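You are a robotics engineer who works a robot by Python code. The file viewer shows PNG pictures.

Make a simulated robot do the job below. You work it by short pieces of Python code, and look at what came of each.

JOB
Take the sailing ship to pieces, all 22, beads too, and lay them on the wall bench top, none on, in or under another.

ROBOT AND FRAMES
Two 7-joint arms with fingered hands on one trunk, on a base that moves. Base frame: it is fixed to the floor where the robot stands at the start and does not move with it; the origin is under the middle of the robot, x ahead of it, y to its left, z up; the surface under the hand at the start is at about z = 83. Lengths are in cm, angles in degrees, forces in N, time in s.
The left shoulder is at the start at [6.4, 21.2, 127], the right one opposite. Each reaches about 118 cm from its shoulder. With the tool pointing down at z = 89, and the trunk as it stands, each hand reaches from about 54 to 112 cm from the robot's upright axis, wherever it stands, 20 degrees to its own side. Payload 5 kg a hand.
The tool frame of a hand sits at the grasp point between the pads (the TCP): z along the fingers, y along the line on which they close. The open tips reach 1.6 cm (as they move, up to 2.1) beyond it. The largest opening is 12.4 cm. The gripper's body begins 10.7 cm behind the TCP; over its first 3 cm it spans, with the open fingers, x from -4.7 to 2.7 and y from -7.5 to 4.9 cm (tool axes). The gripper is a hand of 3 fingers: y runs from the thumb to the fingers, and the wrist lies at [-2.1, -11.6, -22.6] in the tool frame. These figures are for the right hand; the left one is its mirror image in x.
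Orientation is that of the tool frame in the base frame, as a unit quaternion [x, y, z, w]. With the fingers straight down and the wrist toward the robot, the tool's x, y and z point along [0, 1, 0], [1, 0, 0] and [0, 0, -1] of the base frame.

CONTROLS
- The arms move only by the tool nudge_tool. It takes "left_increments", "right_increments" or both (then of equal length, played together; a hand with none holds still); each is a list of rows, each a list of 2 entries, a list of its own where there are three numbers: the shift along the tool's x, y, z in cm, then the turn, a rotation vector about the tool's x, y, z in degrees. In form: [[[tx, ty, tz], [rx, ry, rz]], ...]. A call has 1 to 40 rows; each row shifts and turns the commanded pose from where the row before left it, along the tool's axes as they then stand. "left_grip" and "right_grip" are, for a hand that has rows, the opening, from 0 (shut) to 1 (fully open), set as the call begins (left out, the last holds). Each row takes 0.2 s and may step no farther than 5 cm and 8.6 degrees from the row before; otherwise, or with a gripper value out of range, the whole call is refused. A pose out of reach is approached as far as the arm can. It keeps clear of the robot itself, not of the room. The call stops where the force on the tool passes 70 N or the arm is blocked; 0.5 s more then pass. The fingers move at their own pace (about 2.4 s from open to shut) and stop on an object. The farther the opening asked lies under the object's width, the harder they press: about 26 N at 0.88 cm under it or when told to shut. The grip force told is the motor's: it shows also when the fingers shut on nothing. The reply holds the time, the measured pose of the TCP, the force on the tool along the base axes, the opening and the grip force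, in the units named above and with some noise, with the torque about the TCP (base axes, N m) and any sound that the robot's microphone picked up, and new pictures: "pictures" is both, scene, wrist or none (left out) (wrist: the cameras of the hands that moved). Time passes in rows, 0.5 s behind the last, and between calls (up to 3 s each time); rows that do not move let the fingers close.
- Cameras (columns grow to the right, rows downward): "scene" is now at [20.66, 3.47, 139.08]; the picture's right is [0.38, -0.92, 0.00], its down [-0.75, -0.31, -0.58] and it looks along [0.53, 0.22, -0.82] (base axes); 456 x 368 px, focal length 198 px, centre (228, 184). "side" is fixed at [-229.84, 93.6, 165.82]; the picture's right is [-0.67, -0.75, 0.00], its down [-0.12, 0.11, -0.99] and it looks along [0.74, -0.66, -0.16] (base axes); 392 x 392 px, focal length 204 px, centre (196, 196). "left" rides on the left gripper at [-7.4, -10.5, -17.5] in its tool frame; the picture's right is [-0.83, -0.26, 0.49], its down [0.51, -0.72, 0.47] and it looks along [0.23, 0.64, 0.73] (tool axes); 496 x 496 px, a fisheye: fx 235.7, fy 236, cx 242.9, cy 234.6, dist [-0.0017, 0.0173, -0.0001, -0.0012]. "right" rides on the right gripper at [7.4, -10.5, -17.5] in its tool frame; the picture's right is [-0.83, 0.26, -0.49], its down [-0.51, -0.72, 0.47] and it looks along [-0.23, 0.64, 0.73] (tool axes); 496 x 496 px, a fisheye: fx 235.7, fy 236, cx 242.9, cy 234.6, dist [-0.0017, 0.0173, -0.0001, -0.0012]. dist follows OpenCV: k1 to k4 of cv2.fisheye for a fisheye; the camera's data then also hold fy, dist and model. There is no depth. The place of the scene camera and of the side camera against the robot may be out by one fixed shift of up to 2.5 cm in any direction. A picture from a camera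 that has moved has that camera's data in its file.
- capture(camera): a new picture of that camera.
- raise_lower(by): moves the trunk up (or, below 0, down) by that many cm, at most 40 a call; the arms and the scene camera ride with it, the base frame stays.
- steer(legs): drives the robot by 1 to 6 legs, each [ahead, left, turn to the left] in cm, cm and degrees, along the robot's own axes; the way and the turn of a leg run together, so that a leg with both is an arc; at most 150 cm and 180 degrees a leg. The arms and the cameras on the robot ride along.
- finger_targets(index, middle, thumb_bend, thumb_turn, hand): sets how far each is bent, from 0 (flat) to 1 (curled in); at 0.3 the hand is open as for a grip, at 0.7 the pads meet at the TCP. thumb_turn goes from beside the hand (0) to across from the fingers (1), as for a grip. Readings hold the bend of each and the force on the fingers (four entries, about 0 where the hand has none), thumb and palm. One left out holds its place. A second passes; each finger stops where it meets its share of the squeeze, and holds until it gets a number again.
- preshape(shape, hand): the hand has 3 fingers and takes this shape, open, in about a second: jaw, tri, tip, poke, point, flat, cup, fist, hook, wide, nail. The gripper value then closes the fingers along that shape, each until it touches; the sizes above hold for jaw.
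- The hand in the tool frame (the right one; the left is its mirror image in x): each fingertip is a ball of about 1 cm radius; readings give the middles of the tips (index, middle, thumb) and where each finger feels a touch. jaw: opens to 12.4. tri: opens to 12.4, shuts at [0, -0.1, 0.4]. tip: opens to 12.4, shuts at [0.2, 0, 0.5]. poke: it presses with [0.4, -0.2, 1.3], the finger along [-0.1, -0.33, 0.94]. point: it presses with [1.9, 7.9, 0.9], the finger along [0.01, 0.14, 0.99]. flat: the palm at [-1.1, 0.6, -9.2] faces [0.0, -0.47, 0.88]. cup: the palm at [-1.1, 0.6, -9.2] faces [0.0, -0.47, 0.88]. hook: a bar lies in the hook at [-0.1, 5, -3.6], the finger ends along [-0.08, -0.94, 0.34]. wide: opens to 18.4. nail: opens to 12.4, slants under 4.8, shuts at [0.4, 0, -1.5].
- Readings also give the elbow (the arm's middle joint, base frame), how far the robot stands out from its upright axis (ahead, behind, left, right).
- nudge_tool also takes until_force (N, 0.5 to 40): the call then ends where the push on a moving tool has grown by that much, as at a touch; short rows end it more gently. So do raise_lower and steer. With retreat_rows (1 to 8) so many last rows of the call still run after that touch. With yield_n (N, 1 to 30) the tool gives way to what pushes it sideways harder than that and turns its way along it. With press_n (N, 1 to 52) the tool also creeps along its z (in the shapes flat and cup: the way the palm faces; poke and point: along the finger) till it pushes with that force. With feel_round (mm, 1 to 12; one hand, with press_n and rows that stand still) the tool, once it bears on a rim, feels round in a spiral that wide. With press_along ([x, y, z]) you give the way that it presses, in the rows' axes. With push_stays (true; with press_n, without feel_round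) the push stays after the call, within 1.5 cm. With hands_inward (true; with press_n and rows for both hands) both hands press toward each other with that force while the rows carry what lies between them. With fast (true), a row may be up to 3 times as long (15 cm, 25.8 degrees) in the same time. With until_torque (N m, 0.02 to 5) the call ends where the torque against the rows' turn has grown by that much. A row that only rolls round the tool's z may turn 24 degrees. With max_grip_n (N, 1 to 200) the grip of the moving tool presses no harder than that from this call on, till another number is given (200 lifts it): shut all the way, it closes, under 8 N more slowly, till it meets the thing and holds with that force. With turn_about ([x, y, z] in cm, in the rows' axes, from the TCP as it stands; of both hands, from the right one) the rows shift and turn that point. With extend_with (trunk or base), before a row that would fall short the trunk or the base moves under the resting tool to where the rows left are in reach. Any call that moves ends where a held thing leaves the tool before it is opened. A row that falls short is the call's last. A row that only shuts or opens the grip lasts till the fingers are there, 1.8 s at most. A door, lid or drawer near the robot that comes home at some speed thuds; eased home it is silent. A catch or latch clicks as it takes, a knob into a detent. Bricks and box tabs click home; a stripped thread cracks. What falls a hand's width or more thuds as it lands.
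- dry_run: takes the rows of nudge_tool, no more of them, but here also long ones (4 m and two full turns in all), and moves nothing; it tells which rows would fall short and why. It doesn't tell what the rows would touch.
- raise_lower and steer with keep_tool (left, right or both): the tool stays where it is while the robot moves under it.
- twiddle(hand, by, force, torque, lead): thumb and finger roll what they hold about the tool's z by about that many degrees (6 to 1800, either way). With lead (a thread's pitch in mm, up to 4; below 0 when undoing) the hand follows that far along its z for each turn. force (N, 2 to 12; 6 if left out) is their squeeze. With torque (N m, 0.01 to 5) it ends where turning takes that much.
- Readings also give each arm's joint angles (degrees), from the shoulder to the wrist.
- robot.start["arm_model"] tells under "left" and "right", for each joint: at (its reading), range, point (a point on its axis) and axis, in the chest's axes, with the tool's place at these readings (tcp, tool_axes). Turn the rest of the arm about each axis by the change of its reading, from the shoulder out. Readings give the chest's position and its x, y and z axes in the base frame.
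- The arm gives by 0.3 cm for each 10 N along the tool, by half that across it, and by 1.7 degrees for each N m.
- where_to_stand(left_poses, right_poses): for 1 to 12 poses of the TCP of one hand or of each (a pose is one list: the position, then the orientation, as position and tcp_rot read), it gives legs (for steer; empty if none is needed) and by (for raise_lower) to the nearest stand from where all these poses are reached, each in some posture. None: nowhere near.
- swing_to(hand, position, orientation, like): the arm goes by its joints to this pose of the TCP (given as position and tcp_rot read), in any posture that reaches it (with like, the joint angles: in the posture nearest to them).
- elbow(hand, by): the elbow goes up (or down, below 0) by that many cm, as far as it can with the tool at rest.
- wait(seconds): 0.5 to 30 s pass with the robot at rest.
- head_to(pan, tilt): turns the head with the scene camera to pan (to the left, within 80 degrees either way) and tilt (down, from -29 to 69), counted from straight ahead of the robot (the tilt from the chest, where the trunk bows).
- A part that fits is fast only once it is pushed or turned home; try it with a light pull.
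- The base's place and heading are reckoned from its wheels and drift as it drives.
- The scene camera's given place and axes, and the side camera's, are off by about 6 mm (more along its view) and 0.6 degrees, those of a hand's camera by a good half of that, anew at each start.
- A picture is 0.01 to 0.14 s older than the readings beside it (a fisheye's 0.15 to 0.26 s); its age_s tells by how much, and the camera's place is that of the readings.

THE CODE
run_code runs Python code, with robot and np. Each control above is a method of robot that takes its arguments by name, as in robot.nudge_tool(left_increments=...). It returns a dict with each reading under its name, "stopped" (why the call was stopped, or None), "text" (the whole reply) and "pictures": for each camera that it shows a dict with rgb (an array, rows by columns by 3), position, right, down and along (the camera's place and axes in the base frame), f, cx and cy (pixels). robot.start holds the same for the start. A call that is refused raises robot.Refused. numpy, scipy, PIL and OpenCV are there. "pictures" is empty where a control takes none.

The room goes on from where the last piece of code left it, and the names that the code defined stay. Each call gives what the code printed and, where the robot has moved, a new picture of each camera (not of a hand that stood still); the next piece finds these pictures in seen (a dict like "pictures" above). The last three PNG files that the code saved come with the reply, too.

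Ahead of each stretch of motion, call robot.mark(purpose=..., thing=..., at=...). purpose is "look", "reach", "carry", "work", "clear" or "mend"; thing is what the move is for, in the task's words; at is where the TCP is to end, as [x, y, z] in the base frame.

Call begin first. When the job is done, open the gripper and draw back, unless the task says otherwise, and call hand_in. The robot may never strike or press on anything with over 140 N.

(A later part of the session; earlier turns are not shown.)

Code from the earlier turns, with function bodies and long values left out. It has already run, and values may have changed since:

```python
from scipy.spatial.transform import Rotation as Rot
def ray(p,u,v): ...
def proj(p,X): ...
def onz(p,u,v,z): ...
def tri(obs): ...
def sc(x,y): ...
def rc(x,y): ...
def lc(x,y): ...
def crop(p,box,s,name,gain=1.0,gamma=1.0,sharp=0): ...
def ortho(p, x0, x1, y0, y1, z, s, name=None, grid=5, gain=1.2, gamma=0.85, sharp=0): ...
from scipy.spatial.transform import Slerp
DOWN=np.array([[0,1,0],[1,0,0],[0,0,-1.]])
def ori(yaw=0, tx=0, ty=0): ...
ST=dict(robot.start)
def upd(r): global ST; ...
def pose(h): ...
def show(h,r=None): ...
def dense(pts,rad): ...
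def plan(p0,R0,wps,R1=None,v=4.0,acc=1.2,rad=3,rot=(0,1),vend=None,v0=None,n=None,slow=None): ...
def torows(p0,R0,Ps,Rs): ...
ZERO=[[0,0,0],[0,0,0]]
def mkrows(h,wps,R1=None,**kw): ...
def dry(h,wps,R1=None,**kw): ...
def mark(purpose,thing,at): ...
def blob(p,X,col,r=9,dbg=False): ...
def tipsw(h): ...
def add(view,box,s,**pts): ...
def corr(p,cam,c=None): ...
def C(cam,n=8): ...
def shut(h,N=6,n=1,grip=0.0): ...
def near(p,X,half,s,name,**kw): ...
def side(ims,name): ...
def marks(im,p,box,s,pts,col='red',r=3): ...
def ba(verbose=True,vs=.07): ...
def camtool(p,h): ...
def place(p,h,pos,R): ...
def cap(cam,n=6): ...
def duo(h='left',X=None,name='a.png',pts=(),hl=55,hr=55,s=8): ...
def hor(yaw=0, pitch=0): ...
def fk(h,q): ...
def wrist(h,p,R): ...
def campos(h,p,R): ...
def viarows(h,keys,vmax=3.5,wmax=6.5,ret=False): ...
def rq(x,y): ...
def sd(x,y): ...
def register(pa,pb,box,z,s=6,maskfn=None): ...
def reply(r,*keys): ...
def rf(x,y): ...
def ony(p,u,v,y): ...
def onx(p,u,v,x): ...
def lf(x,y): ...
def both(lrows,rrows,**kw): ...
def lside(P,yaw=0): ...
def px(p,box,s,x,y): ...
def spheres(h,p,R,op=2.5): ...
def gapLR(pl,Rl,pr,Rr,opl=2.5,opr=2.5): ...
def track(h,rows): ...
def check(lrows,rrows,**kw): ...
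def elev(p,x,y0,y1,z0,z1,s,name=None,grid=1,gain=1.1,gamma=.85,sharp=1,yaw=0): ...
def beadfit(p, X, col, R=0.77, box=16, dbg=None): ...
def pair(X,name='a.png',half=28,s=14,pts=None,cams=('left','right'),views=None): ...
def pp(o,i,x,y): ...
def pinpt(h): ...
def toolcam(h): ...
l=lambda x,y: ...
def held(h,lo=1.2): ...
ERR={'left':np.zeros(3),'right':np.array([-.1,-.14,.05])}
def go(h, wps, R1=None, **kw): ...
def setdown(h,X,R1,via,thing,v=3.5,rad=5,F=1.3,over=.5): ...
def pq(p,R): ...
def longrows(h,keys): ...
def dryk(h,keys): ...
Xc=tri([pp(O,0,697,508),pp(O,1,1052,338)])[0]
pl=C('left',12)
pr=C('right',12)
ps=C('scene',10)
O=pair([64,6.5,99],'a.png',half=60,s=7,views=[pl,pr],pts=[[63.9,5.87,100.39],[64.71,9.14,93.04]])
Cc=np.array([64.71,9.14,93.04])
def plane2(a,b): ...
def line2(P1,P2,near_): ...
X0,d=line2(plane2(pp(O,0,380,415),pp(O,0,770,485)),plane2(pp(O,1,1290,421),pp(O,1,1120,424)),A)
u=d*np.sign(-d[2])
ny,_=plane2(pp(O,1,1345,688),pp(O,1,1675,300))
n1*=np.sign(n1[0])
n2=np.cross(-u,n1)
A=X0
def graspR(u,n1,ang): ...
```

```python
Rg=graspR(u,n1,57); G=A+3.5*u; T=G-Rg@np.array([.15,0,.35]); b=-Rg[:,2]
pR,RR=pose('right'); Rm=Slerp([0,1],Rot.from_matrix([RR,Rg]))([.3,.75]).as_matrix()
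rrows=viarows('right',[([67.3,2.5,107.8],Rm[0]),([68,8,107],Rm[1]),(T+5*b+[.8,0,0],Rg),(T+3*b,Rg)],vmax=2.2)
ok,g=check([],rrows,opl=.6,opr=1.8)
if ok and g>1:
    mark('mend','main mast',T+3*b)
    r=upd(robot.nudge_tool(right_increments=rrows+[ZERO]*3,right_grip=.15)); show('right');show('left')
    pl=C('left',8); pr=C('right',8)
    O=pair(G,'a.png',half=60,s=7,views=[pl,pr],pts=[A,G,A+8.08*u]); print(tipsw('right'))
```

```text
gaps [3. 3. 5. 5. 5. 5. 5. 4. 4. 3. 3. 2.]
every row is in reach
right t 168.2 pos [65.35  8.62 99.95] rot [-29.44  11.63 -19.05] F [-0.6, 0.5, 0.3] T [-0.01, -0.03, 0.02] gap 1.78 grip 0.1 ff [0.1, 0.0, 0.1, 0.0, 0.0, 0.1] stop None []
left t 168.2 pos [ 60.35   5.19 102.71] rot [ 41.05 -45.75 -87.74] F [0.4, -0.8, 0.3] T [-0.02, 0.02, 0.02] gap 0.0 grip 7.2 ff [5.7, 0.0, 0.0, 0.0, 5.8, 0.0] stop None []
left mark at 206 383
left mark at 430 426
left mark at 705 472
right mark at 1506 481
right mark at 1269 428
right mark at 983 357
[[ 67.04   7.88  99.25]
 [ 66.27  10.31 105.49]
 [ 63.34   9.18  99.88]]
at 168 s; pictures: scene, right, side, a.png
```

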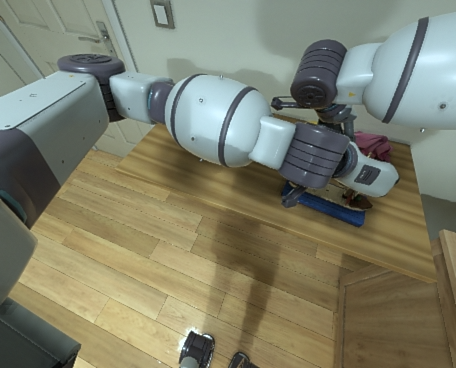

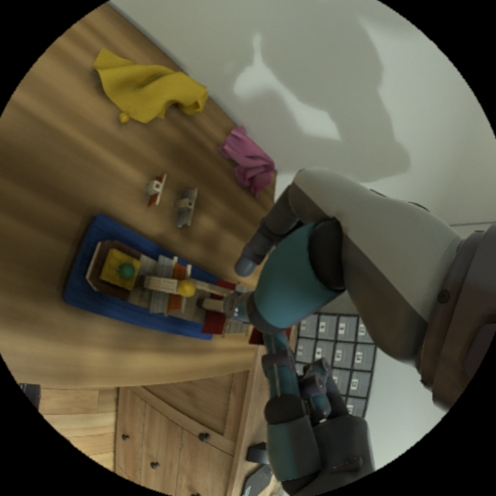

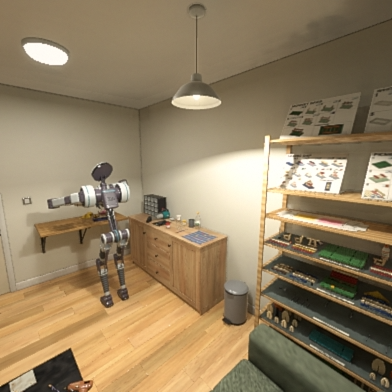

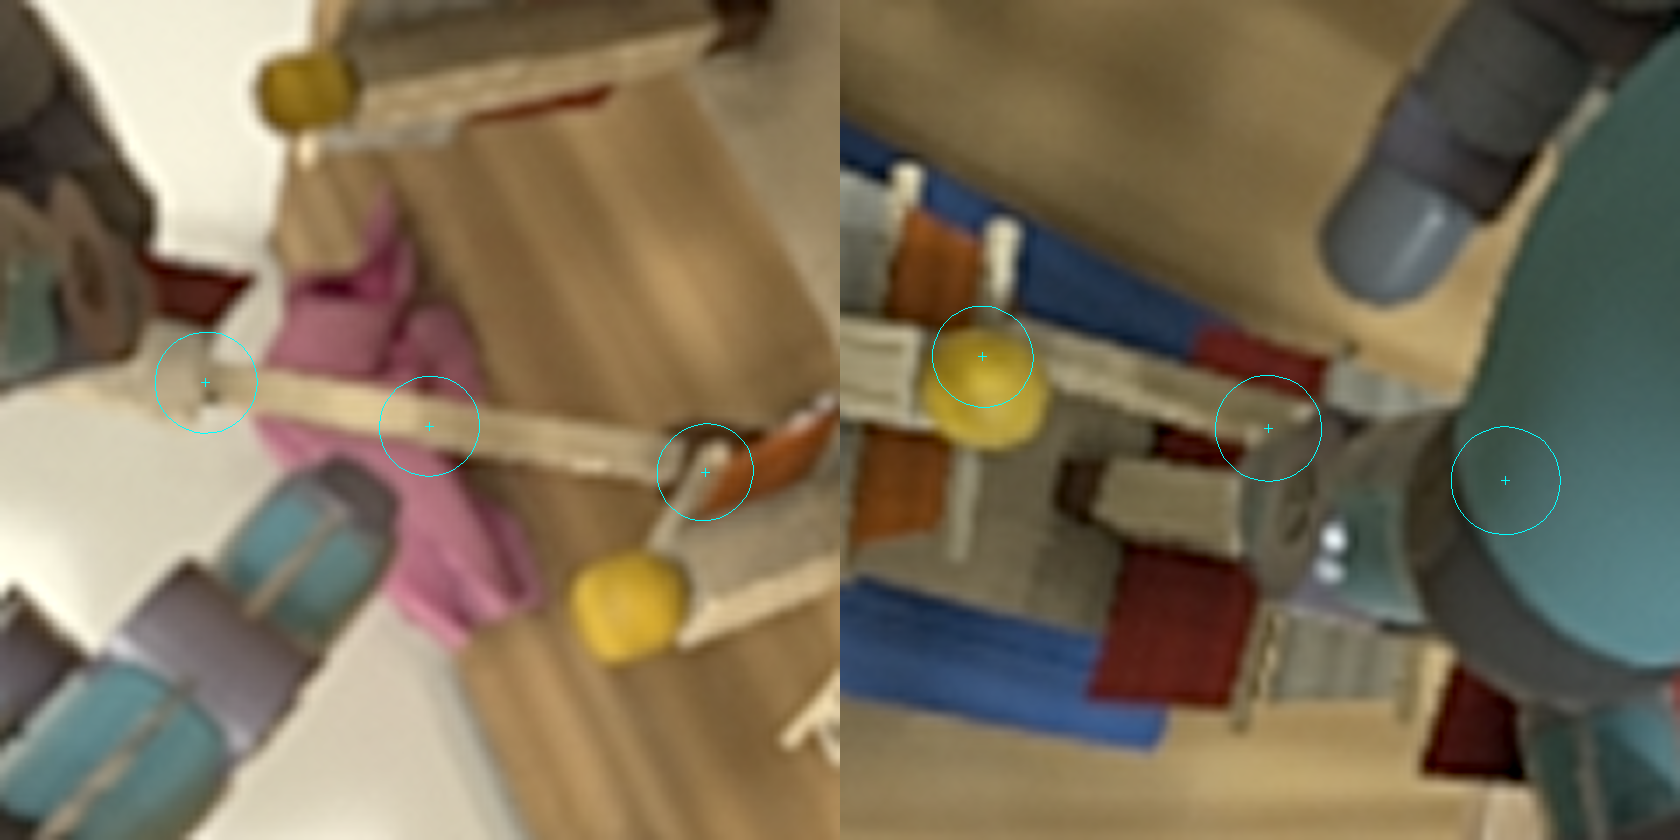

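```python
G2,d=line2(plane2(pp(O,0,260,388),pp(O,0,660,458)),plane2(pp(O,1,1030,343),pp(O,1,1270,408)),G); u2=d*np.sign(-d[2]); print(G2,u2,G)
T=G2-Rg@np.array([.15,-.05,.35]); print(T)
mark('reach','main mast',T); ERR['right']=np.zeros(3)
go('right',[T],Rg,v=1.1,opts=dict(until_force=3))
shut('right',6,n=3); show('left')
pl=C('left',8); pr=C('right',8)
O=pair(G,'a.png',half=60,s=7,views=[pl,pr],pts=[G2]); print(ST['right_fingertips'])
```

```text
plane angle 52.0
[64.66  6.93 97.07] [ 0.09  0.42 -0.9 ] [64.34  7.23 97.18]
[64.76  6.94 97.44]
right t 169.9 pos [64.72  6.81 97.49] rot [-30.04  11.88 -18.9 ] F [-0.1, 0.9, -0.6] T [0.0, 0.0, -0.03] gap 1.78 grip 0.1 ff [0.0, 0.0, 0.0, 0.1, 0.1, 0.0] stop None []
right t 171.9 pos [64.74  6.82 97.52] rot [-29.86  11.88 -18.97] F [-0.4, 0.8, -0.5] T [-0.03, -0.02, -0.02] gap 0.31 grip 6.0 ff [5.2, 0.0, 0.0, 0.1, 6.1, 0.0] stop None []
  tips [[65.71, 6.4, 96.79], [65.87, 9.06, 104.04], [63.56, 7.1, 97.34]]
left t 171.9 pos [ 60.34   5.24 102.72] rot [ 41.05 -45.75 -87.74] F [0.8, 0.2, -0.4] T [0.01, -0.03, -0.05] gap 0.0 grip 7.5 ff [6.3, 0.0, 0.0, 0.0, 6.4, 0.0] stop None []
left mark at 424 416
right mark at 1281 404
[[0.28, 1.13, 0.54], [-1.26, -0.48, -6.86], [0.02, -1.17, 0.35]]
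at 172 s; pictures: scene, right, side, a.png
```

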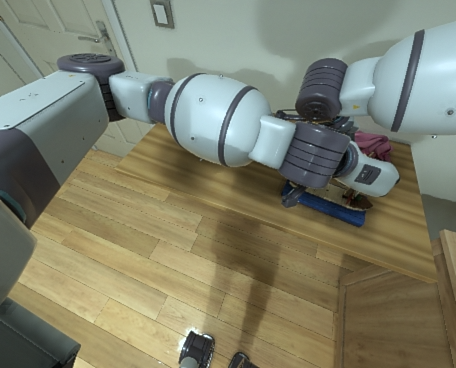

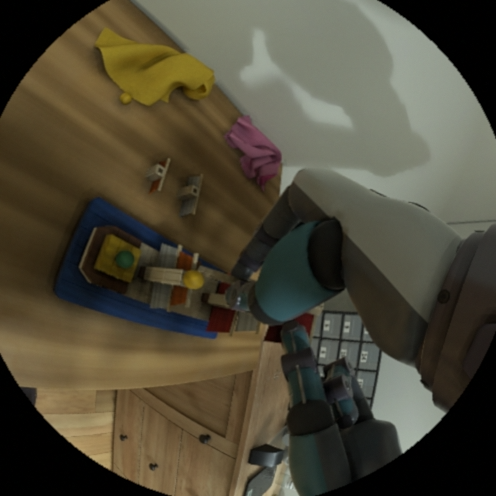

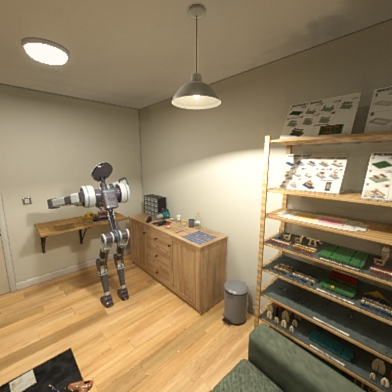

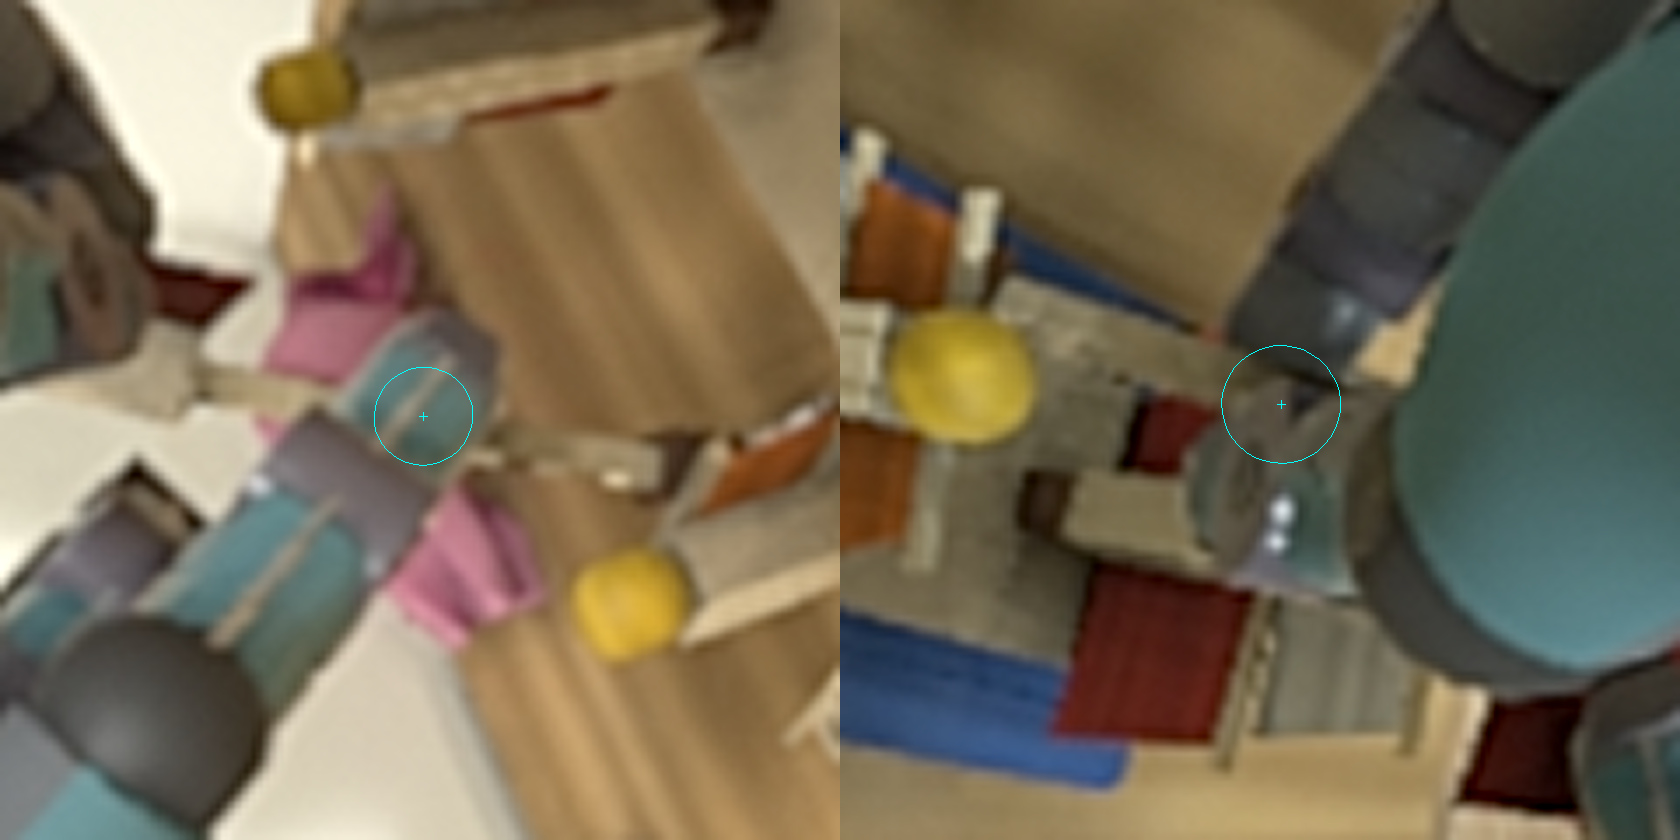

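```python
u=(u+u2)/np.linalg.norm(u+u2); p=pose('left')[0]; mark('work','main mast lower sail',p-4.3*u)
go('left',[p-4.3*u],v=.9,acc=.4,hold=3,opts=dict(until_force=4)); show('right')
pl=C('left',8); pr=C('right',8)
O=pair(A,'a.png',half=75,s=6,views=[pl,pr],pts=[G2,G2-6.3*u,G2+4.6*u])
```

```text
left t 173.1 pos [ 60.33   4.96 103.2 ] rot [ 41.17 -45.88 -87.7 ] F [0.5, -0.6, -0.4] T [0.0, -0.03, 0.0] gap 0.0 grip 6.9 ff [6.7, 0.0, 0.1, 0.0, 6.8, 0.0] stop stopped in row 3 (left hand): the force on the tool changed by as much as was asked; the commanded pose now lies on the row's line, as far along as the tool got []
right t 173.1 pos [64.79  6.85 97.69] rot [-29.86  11.88 -18.97] F [-0.4, -0.1, -0.1] T [-0.03, -0.01, 0.02] gap 0.31 grip 6.0 ff [4.8, 0.0, 0.1, 0.1, 5.4, 0.1] stop stopped in row 3 (left hand): the force on the tool changed by as much as was asked; the commanded pose now lies on the row's line, as far along as the tool got []
left mark at 639 489
left mark at 298 421
left mark at 869 526
right mark at 1138 392
right mark at 1546 479
right mark at 865 323
at 173 s; pictures: scene, left, side, a.png
```

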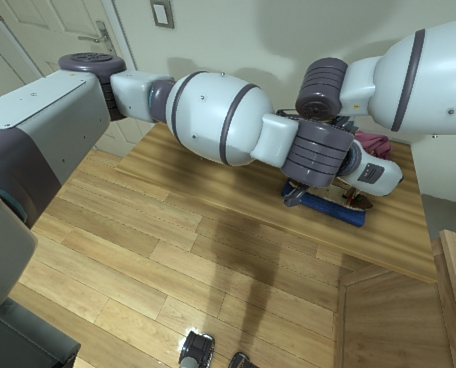

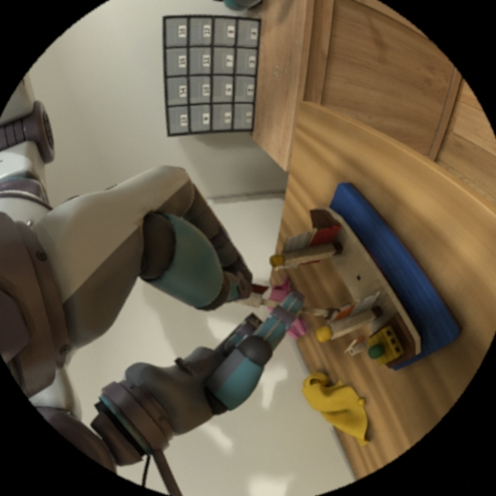

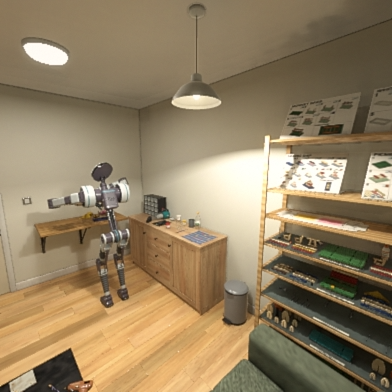

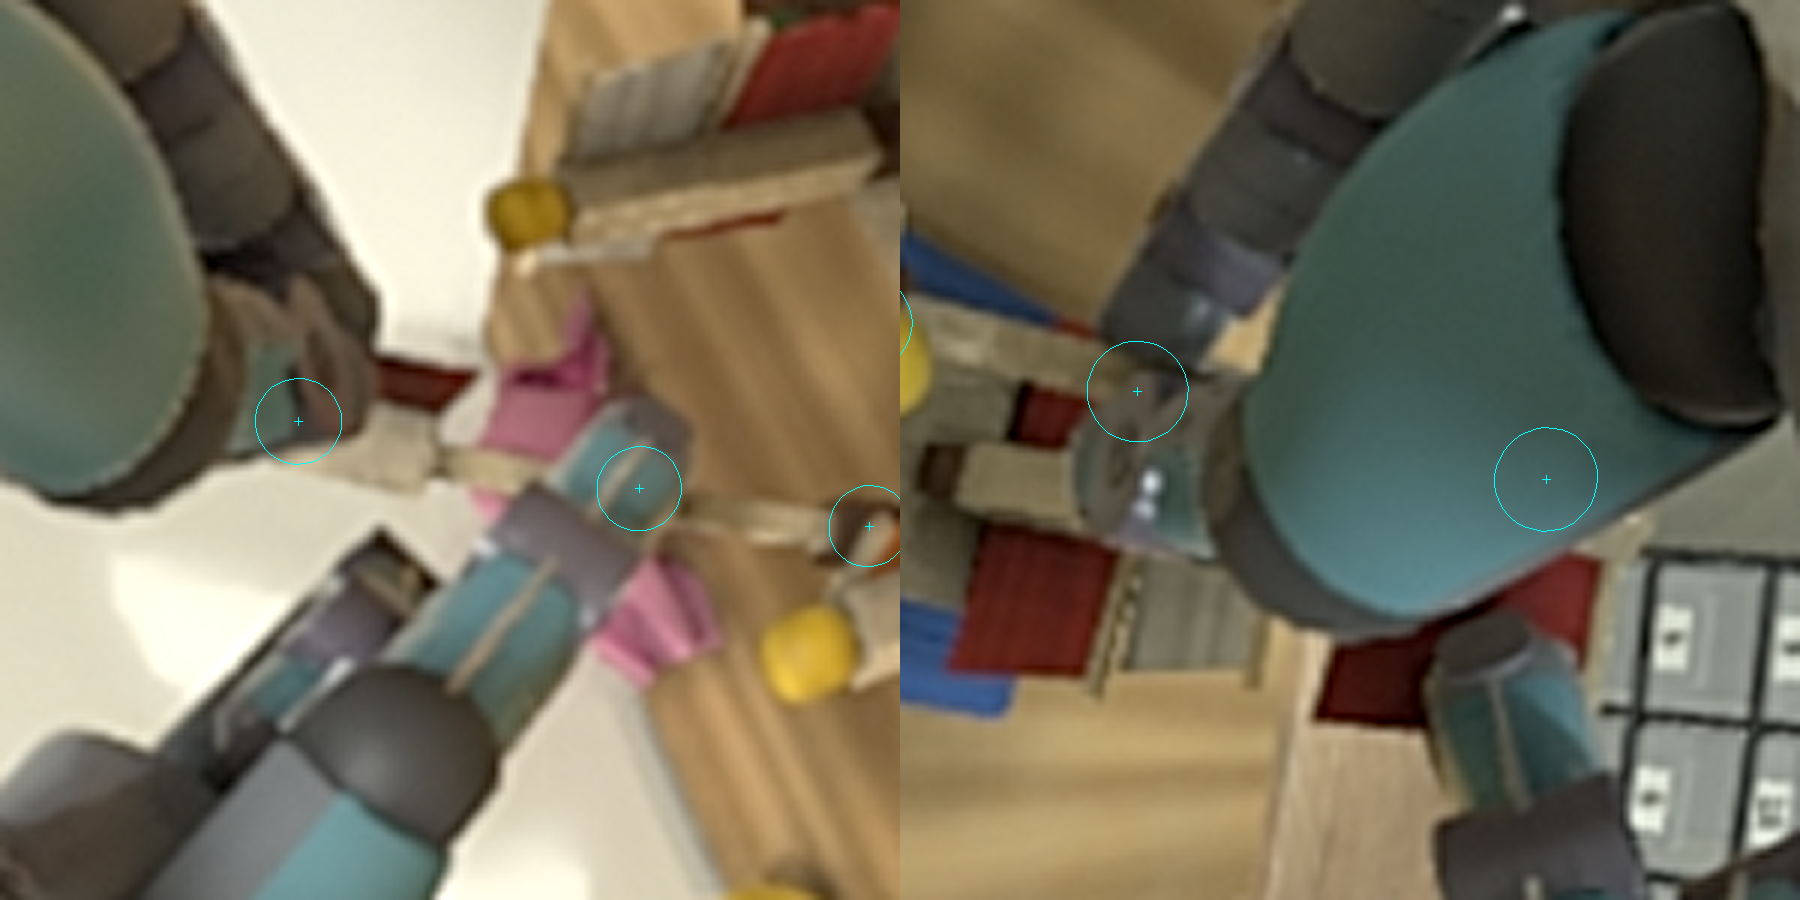

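```python
p=pose('left')[0]; mark('work','main mast lower sail',p-3.8*u)
go('left',[p-3.8*u],v=.7,acc=.3,hold=3,opts=dict(until_force=6)); show('right')
pl=C('left',8); pr=C('right',8)
O=pair(A,'a.png',half=75,s=6,views=[pl,pr],pts=[G2,G2-6.3*u,G2+4.6*u])
```

```text
left t 175.9 pos [ 60.22   3.29 106.47] rot [ 41.04 -45.74 -87.63] F [0.0, -0.5, -0.5] T [-0.01, -0.03, -0.01] gap 0.0 grip 6.7 ff [7.9, 0.0, 0.1, 0.1, 7.9, 0.0] stop None []
right t 175.9 pos [64.79  6.81 97.67] rot [-30.04  11.88 -18.9 ] F [-0.4, -0.6, -0.9] T [-0.03, -0.02, 0.01] gap 0.26 grip 5.3 ff [5.8, 0.0, 0.0, 0.1, 5.8, 0.0] stop None []
left mark at 629 478
left mark at 302 421
left mark at 840 508
right mark at 1137 391
right mark at 1546 480
right mark at 864 322
at 176 s; pictures: scene, left, side, a.png
```

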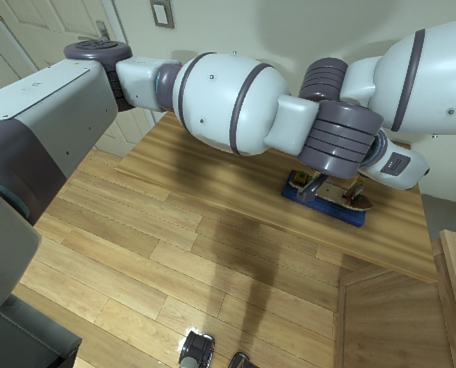

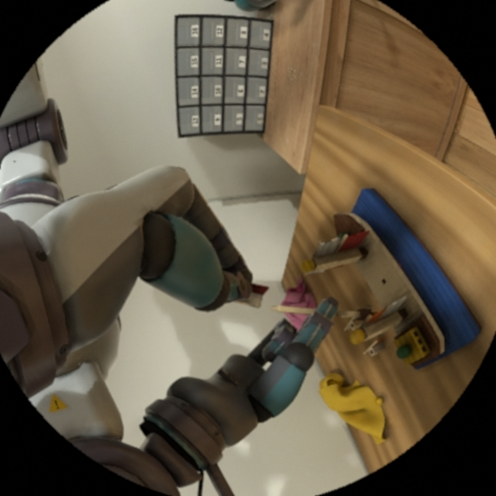

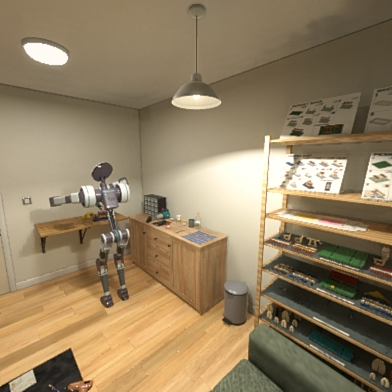

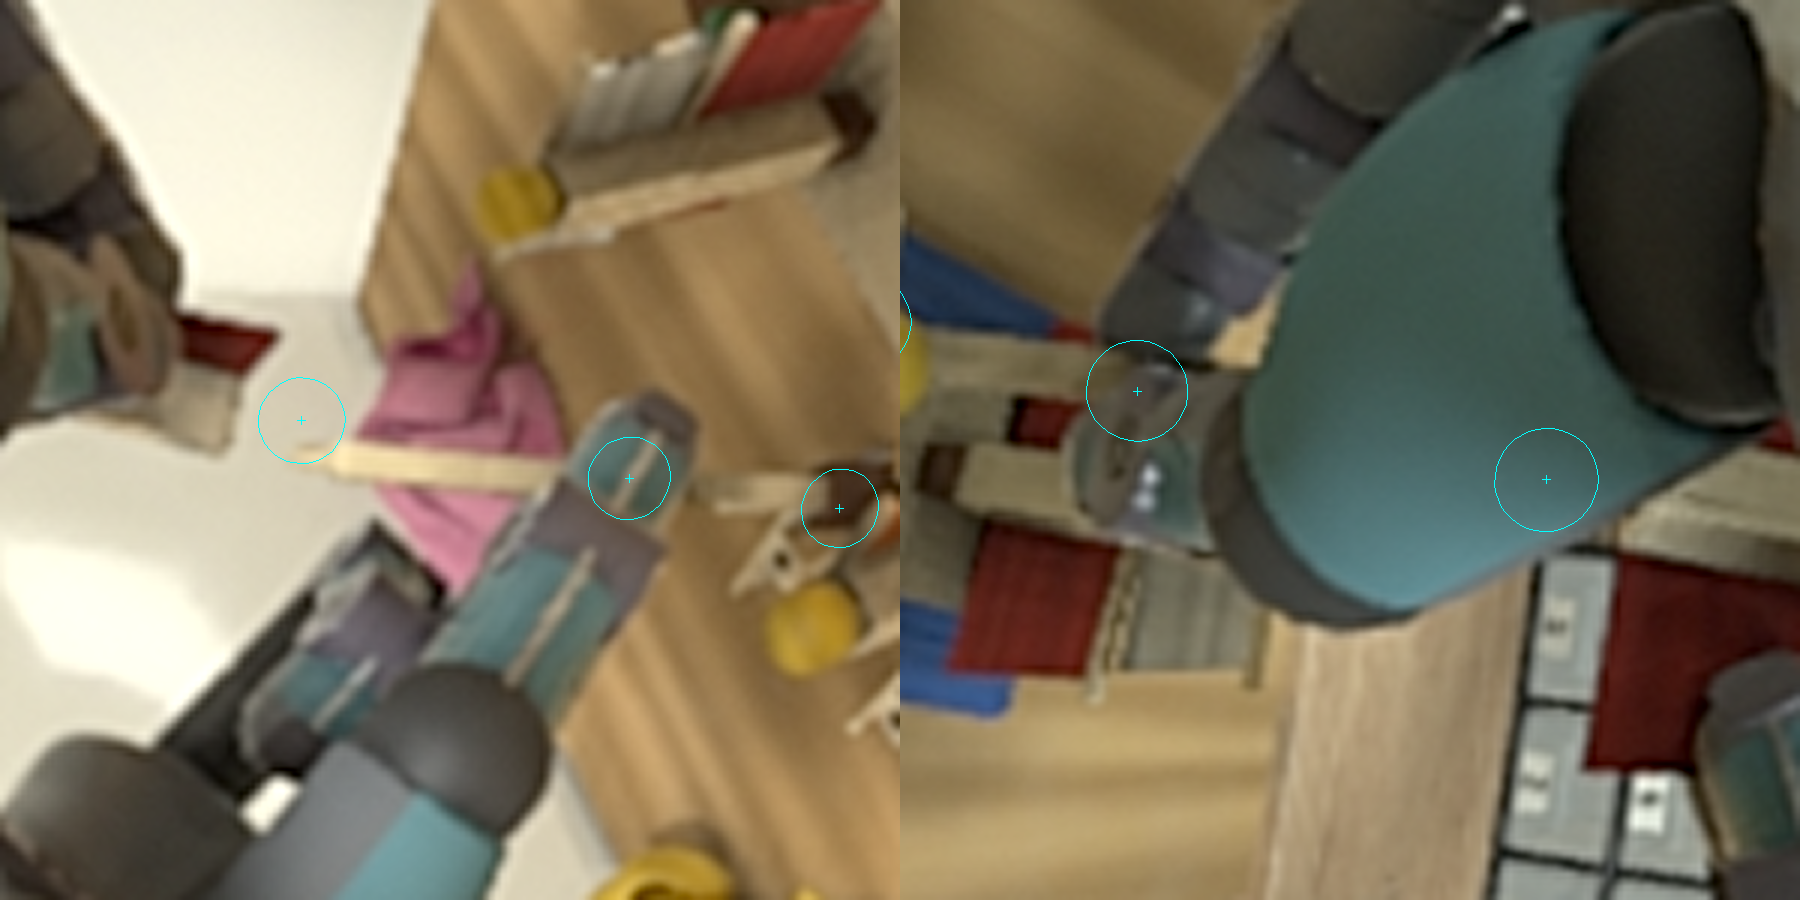

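```python
G3,d=line2(plane2(pp(O,0,340,461),pp(O,0,800,495)),plane2(pp(O,1,910,356),pp(O,1,1090,373)),G2); u3=d*np.sign(-d[2]); pR,RR=pose('right'); print(G3,u3,'in tool',RR.T@(G3-pR),RR.T@u3)
print('wing corner',tri([pp(O,0,279,333),pp(O,1,1589,768)]))
print('sleeve bottom',tri([pp(O,0,236,412),pp(O,1,1625,530)]))
O=pair([62,3,106],'a.png',half=70,s=6,views=[pl,pr],pts=[[62,3,106]])
```

```text
plane angle 50.0
[64.87  6.96 97.07] [-0.07  0.43 -0.9 ] in tool [0.45 0.09 0.41] [ 0.8  -0.12  0.59]
wing corner (array([ 60.09,   4.9 , 104.11]), array([0.09, 0.09]))
sleeve bottom (array([ 63.52,   4.12, 104.02]), array([0., 0.]))
left mark at 424 428
right mark at 1267 425
at 176 s; pictures: a.png
```

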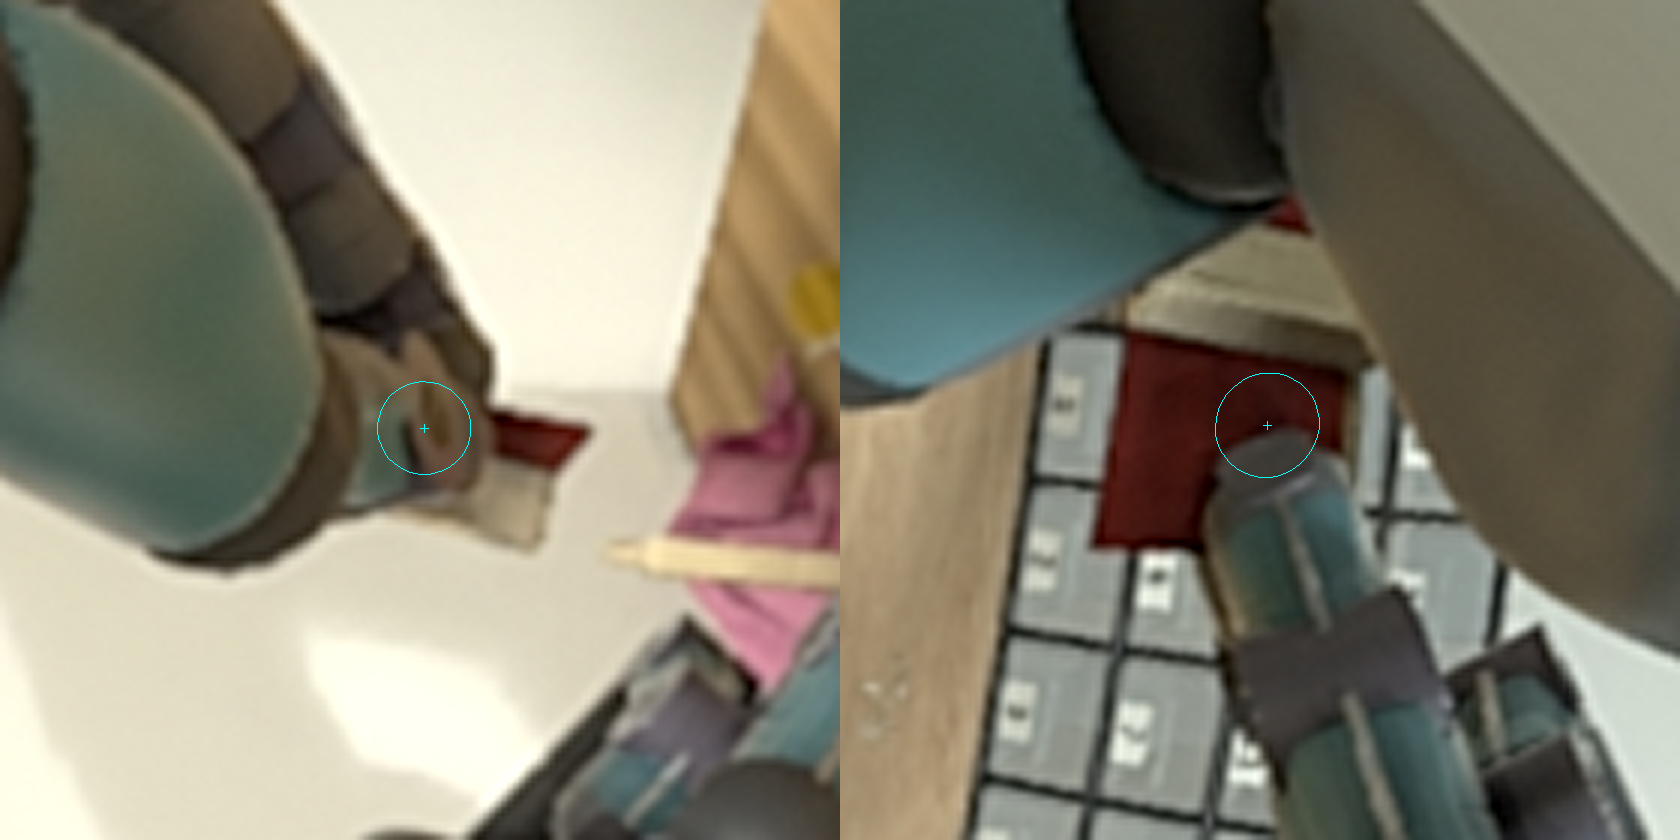

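```python
_,d=line2(plane2(pp(O,0,420,519),pp(O,0,535,550)),plane2(pp(O,1,1135,278),pp(O,1,1335,326)),np.array([63,4,105.])); us=d*np.sign(d[2]); print('sail up',us)
pL,RL=pose('left'); pR,RR=pose('right')
def align(a,b):
    a=np.array(a,float)/np.linalg.norm(a); b=np.array(b,float)/np.linalg.norm(b); c=np.cross(a,b); return Rot.from_rotvec(c/np.linalg.norm(c)*np.arctan2(np.linalg.norm(c),a@b)).as_matrix()
Q=align(us,[0,0,1]); RL1=Q@RL
print(RL1,'corner rel',Q@(np.array([60.09,4.9,104.11])-pL),'sleeve bottom rel',Q@(np.array([63.52,4.12,104.02])-pL))
ut=RR.T@u3; Rf=ori(0,36); print(Rf@ut); Rf=align(Rf@ut,[0,1,0])@Rf; print(Rf,Rot.from_matrix(Rf@DOWN.T).as_rotvec(degrees=True))
```

```text
plane angle 51.0
sail up [-0.13 -0.45  0.88]
[[ 0.68 -0.07  0.73]
 [ 0.3  -0.88 -0.36]
 [ 0.67  0.47 -0.57]] corner rel [-0.49  0.37 -2.79] sleeve bottom rel [ 2.92 -0.48 -2.97]
[-0.12  0.99 -0.01]
[[ 0.1   0.99  0.07]
 [ 0.8  -0.12  0.59]
 [ 0.59 -0.   -0.8 ]] [36.35 -2.2  -6.77]
at 176 s; pictures: none, as the robot has not moved
```

```python
def sl(R0,R1,f): return Slerp([0,1],Rot.from_matrix([R0,R1]))([f]).as_matrix()[0]
XL=np.array([56.5,31,86.6]); XR=np.array([90,42,84.9])
lrows=viarows('left',[([55,4,107],RL),([52.5,16,102],sl(RL,RL1,.45)),([55.5,29,91],RL1),(XL,RL1)],vmax=3.2)
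rrows=[ZERO]*2+viarows('right',[(pR+[.6,-1.0,1.6],RR),([72,6.5,101.5],sl(RR,Rf,.08)),([83,22,99],sl(RR,Rf,.55)),([89.3,39.5,89],Rf),(XR,Rf)],vmax=3.5)
print(len(lrows),len(rrows)); ok,g=check(lrows,rrows,opl=.6,opr=1.2)
if ok and g>1:
    mark('carry','main mast and its lower sail',XR)
    r=both(lrows,rrows+[ZERO]*2)
    print(ST['right_elbow'],ST['left_elbow'])
    pl=C('left',8); pr=C('right',8)
    a=near(pl,XL+[2,0,-1],60,6,None,gain=1.2,gamma=.8); b=near(pr,XR+[0,2,-1],80,4.5,None,gain=1.2,gamma=.8); side([a,b],'a.png')
```

```text
16 21
gaps [ 3.  5.  7.  7.  9. 13. 16. 19. 21. 22. 23. 24. 25. 26. 25. 23. 21. 20. 19. 18. 18.]
left hand would fall short: row 6, 7, 8 (row 6: joint 4 at its end (1 is at the shoulder); short by 2.2 cm and 2.0 degrees; another posture of the arm reaches the last pose; with extend_with the robot looks for a place from which the rows are in reach)
at 176 s; pictures: scene, side
```

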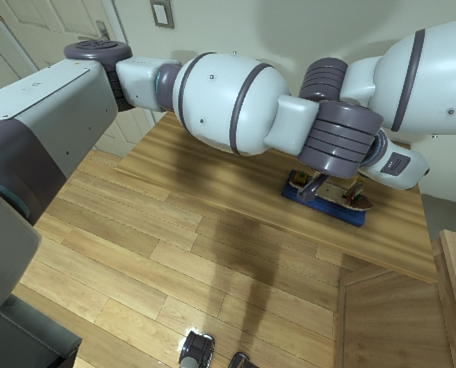

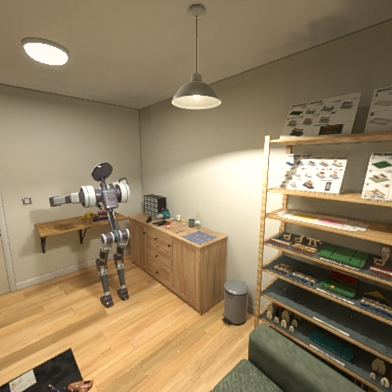

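```python
XL=np.array([58,31,86.6])
lrows=viarows('left',[([59,2.6,107],RL)],vmax=1)[:0]+[ZERO]*5+viarows('left',[([59.5,13,104],sl(RL,RL1,.3)),([59,25,97],sl(RL,RL1,.8)),([58.2,30.3,90],RL1),(XL,RL1)],vmax=3.2)
rrows=viarows('right',[(pR+[.9,-.9,1.3],RR),([72,7,100.5],sl(RR,Rf,.08)),([83,22,99],sl(RR,Rf,.55)),([89.3,39.5,89],Rf),(XR,Rf)],vmax=3.5)
print(len(lrows),len(rrows)); ok,g=check(lrows,rrows,opl=.6,opr=1.2)
if ok and g>1:
    mark('carry','main mast and its lower sail',XR)
    r=both(lrows+[ZERO]*2,rrows+[ZERO]*2)
    print(ST['right_elbow'],ST['left_elbow'])
    pl=C('left',8); pr=C('right',8)
    a=near(pl,XL+[2,0,-1],60,6,None,gain=1.2,gamma=.8); b=near(pr,XR+[0,2,-1],80,4.5,None,gain=1.2,gamma=.8); side([a,b],'a.png')
```

```text
20 19
gaps [ 3.  4.  6.  8. 11. 12. 13. 14. 15. 15. 15. 14. 14. 13. 14. 14. 15. 16. 16. 16.]
every row is in reach
left t 180.4 pos [57.8  31.08 86.86] rot [ 14.87 -57.37 -74.89] F [-0.4, 0.5, -0.1] T [0.01, -0.02, 0.01] gap 0.0 grip 7.3 ff [8.0, 0.0, 0.0, 0.0, 8.1, 0.1] stop None []
right t 180.4 pos [89.97 42.09 84.85] rot [36.7  -2.23 -6.6 ] F [-0.2, 0.2, -0.8] T [0.01, -0.03, 0.02] gap 0.24 grip 6.3 ff [5.4, 0.1, 0.0, 0.1, 5.5, 0.0] stop None []
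[52.17, -6.92, 113.56] [16.02, 82.65, 107.62]
None box (185, 235) s 6
None box (144, 206) s 4.5
at 180 s; pictures: scene, right, left, side, a.png
```

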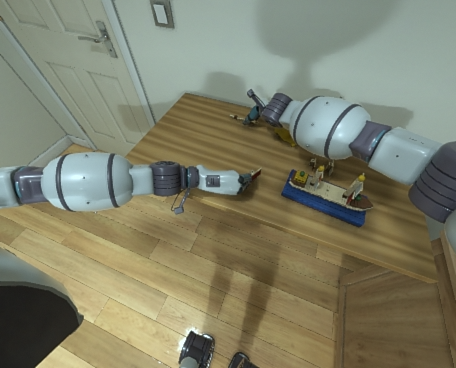

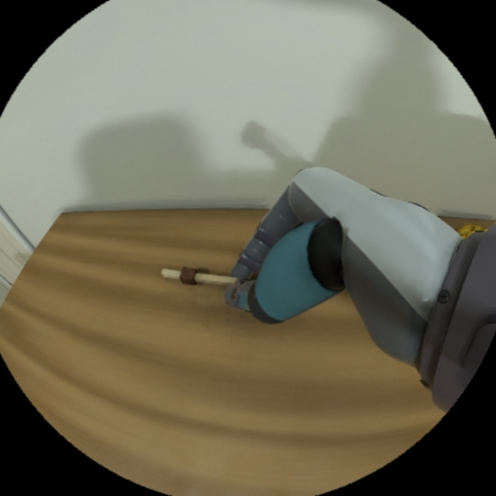

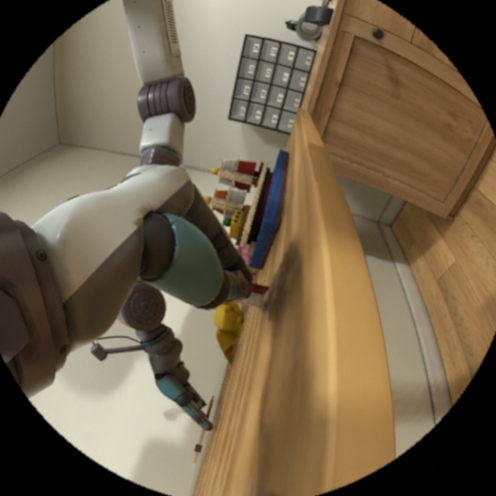

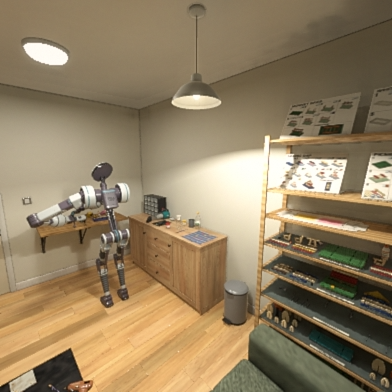

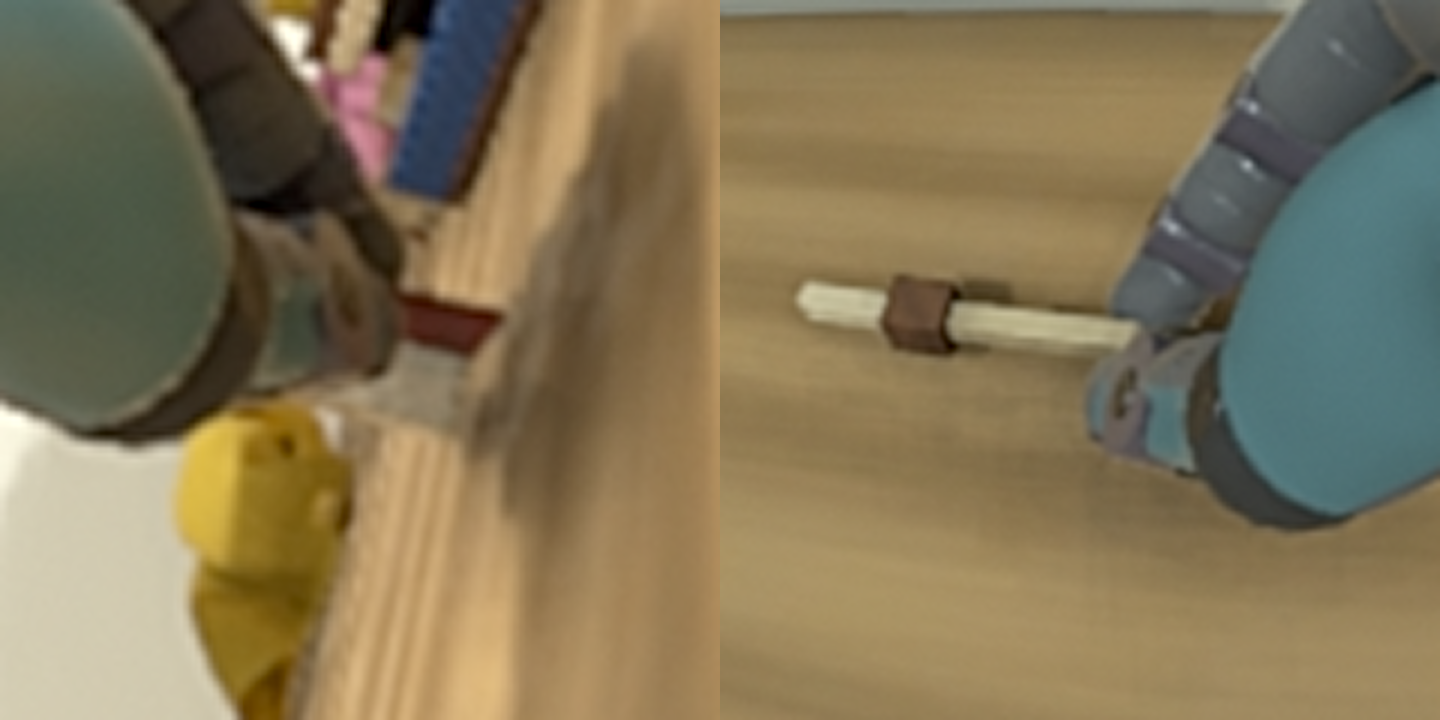

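```python
def down(h,d,step=.2):
    R=pose(h)[1]; n=int(np.ceil(abs(d)/step)); return [[(R.T@np.array([0,0,-d/n])).tolist(),[0,0,0]]]*n
mark('carry','main mast and its lower sail',pose('right')[0]-[0,0,.55])
r=both(down('left',1.1,.25),down('right',.55,.12),until_force=2.0)
pl=C('left',8); pr=C('right',8)
a=near(pl,XL+[2,0,-1],60,6,None,gain=1.2,gamma=.8); b=near(pr,XR+[0,2,-1],80,4.5,None,gain=1.2,gamma=.8); side([a,b],'a.png')
```

```text
left t 181.9 pos [57.78 30.96 86.17] rot [ 15.05 -57.37 -74.88] F [0.1, 0.5, -1.6] T [-0.02, 0.02, 0.01] gap 0.0 grip 7.3 ff [8.2, 0.0, 0.1, 0.1, 8.1, 0.1] stop stopped in row 5 (right hand): the force on the tool changed by as much as was asked; the commanded pose now lies on the row's line, as far along as the tool got []
right t 181.9 pos [89.97 41.87 84.58] rot [36.7  -2.23 -6.6 ] F [0.1, 0.0, -0.3] T [0.01, 0.03, 0.0] gap 0.24 grip 6.2 ff [5.7, 0.0, 0.0, 0.0, 6.0, 0.0] stop stopped in row 5 (right hand): the force on the tool changed by as much as was asked; the commanded pose now lies on the row's line, as far along as the tool got []
None box (178, 234) s 6
None box (141, 204) s 4.5
at 182 s; pictures: scene, left, side, a.png
```

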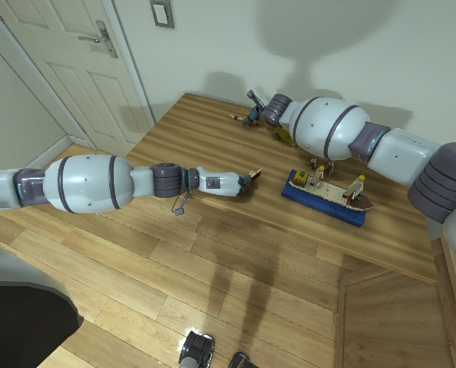

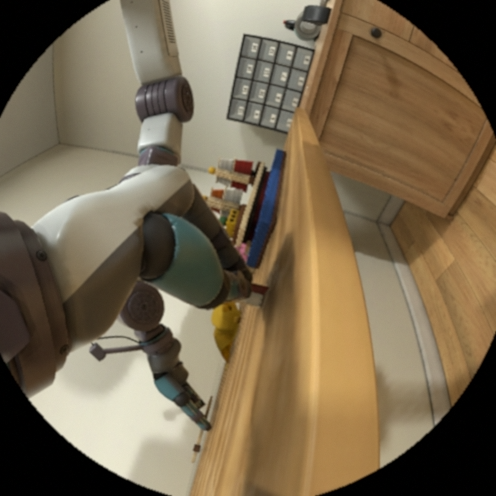

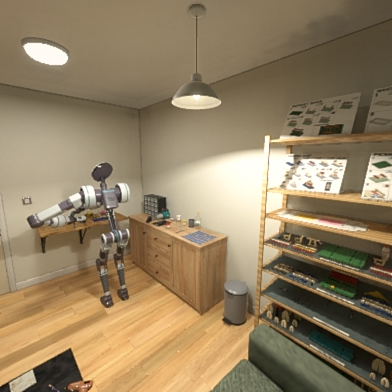

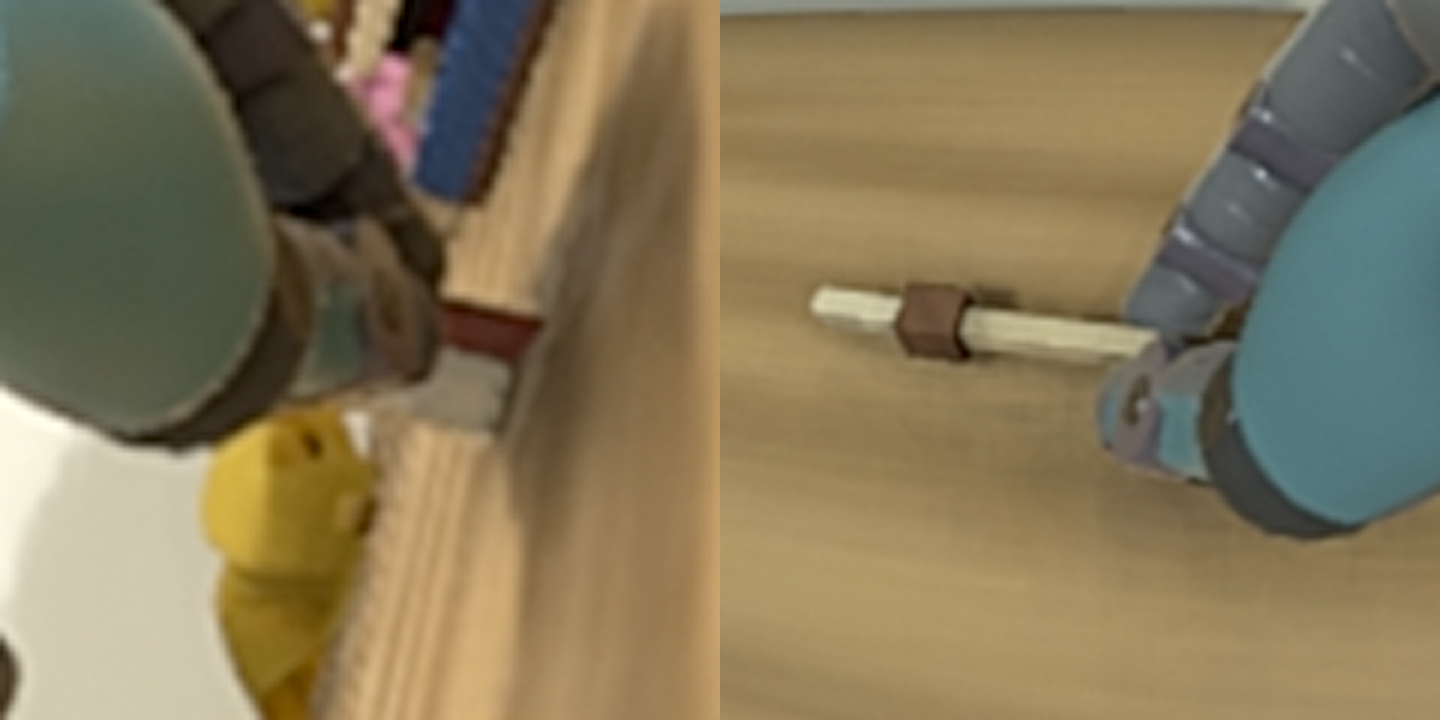

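```python
pL,RL=pose('left'); pR,RR=pose('right')
RM=ori(-4,-50); bM=-RM[:,2]; GM=np.array([63.95,11.3,91.5]); TM=GM-RM@np.array([.15,0,.4])
LW=ori(0,-25)
lrows=down('left',.2)+[ZERO]*2+viarows('left',[(pL-RL[:,2]*3.2,RL),([58,40,96],sl(RL,LW,.4)),([72,54,96],LW)],vmax=3.5)
rrows=[ZERO]*3+viarows('right',[(pR+[0,-.6,2.2],RR),([84,32,96],sl(RR,RM,.3)),([70,21,100],sl(RR,RM,.85)),(TM+6.5*bM,RM),(TM+4*bM,RM)],vmax=3.8)
print(len(lrows),len(rrows)); ok,g=check(lrows,rrows,opl=1.8,opr=1.9)
if ok and g>2:
    mark('reach','mizzen mast',TM+4*bM)
    r=both(lrows,rrows+[ZERO]*3,left_grip=.14,right_grip=.17)
    print(ST['right_elbow'],ST['left_elbow'])
    pr=C('right',10); ps=C('scene',8)
    O=pair(GM,'a.png',half=60,s=7,views=[pr,ps],cams=('right','scene'),pts=[[63.95,11.05,95.7],[63.95,11.05,92.4],[63.95,11.05,88.65]])
```

```text
23 22
gaps [17. 17. 17. 17. 19. 20. 19. 19. 18. 17. 15. 13. 11.  8.  6.  5.  6.  9.  8. 10. 14. 16. 16.]
every row is in reach
left t 187.1 pos [72.26 54.03 95.72] rot [-25.56   0.24  -0.33] F [0.2, -0.2, 0.5] T [0.0, -0.01, 0.0] gap 2.02 grip 0.1 ff [0.0, 0.1, 0.0, 0.0, 0.0, 0.0] stop None []
right t 187.1 pos [64.03 14.84 94.74] rot [-50.13   1.92  -3.85] F [-0.3, 0.3, -0.4] T [0.02, -0.02, -0.01] gap 2.43 grip 0.0 ff [0.0, 0.1, 0.0, 0.0, 0.1, 0.0] stop None []
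[53.64, -6.05, 134.24] [20.22, 83.52, 113.55]
right mark at 697 478
right mark at 486 441
right mark at 268 397
scene mark at 1312 369
scene mark at 1282 418
scene mark at 1252 468
at 187 s; pictures: scene, right, left, side, a.png
```

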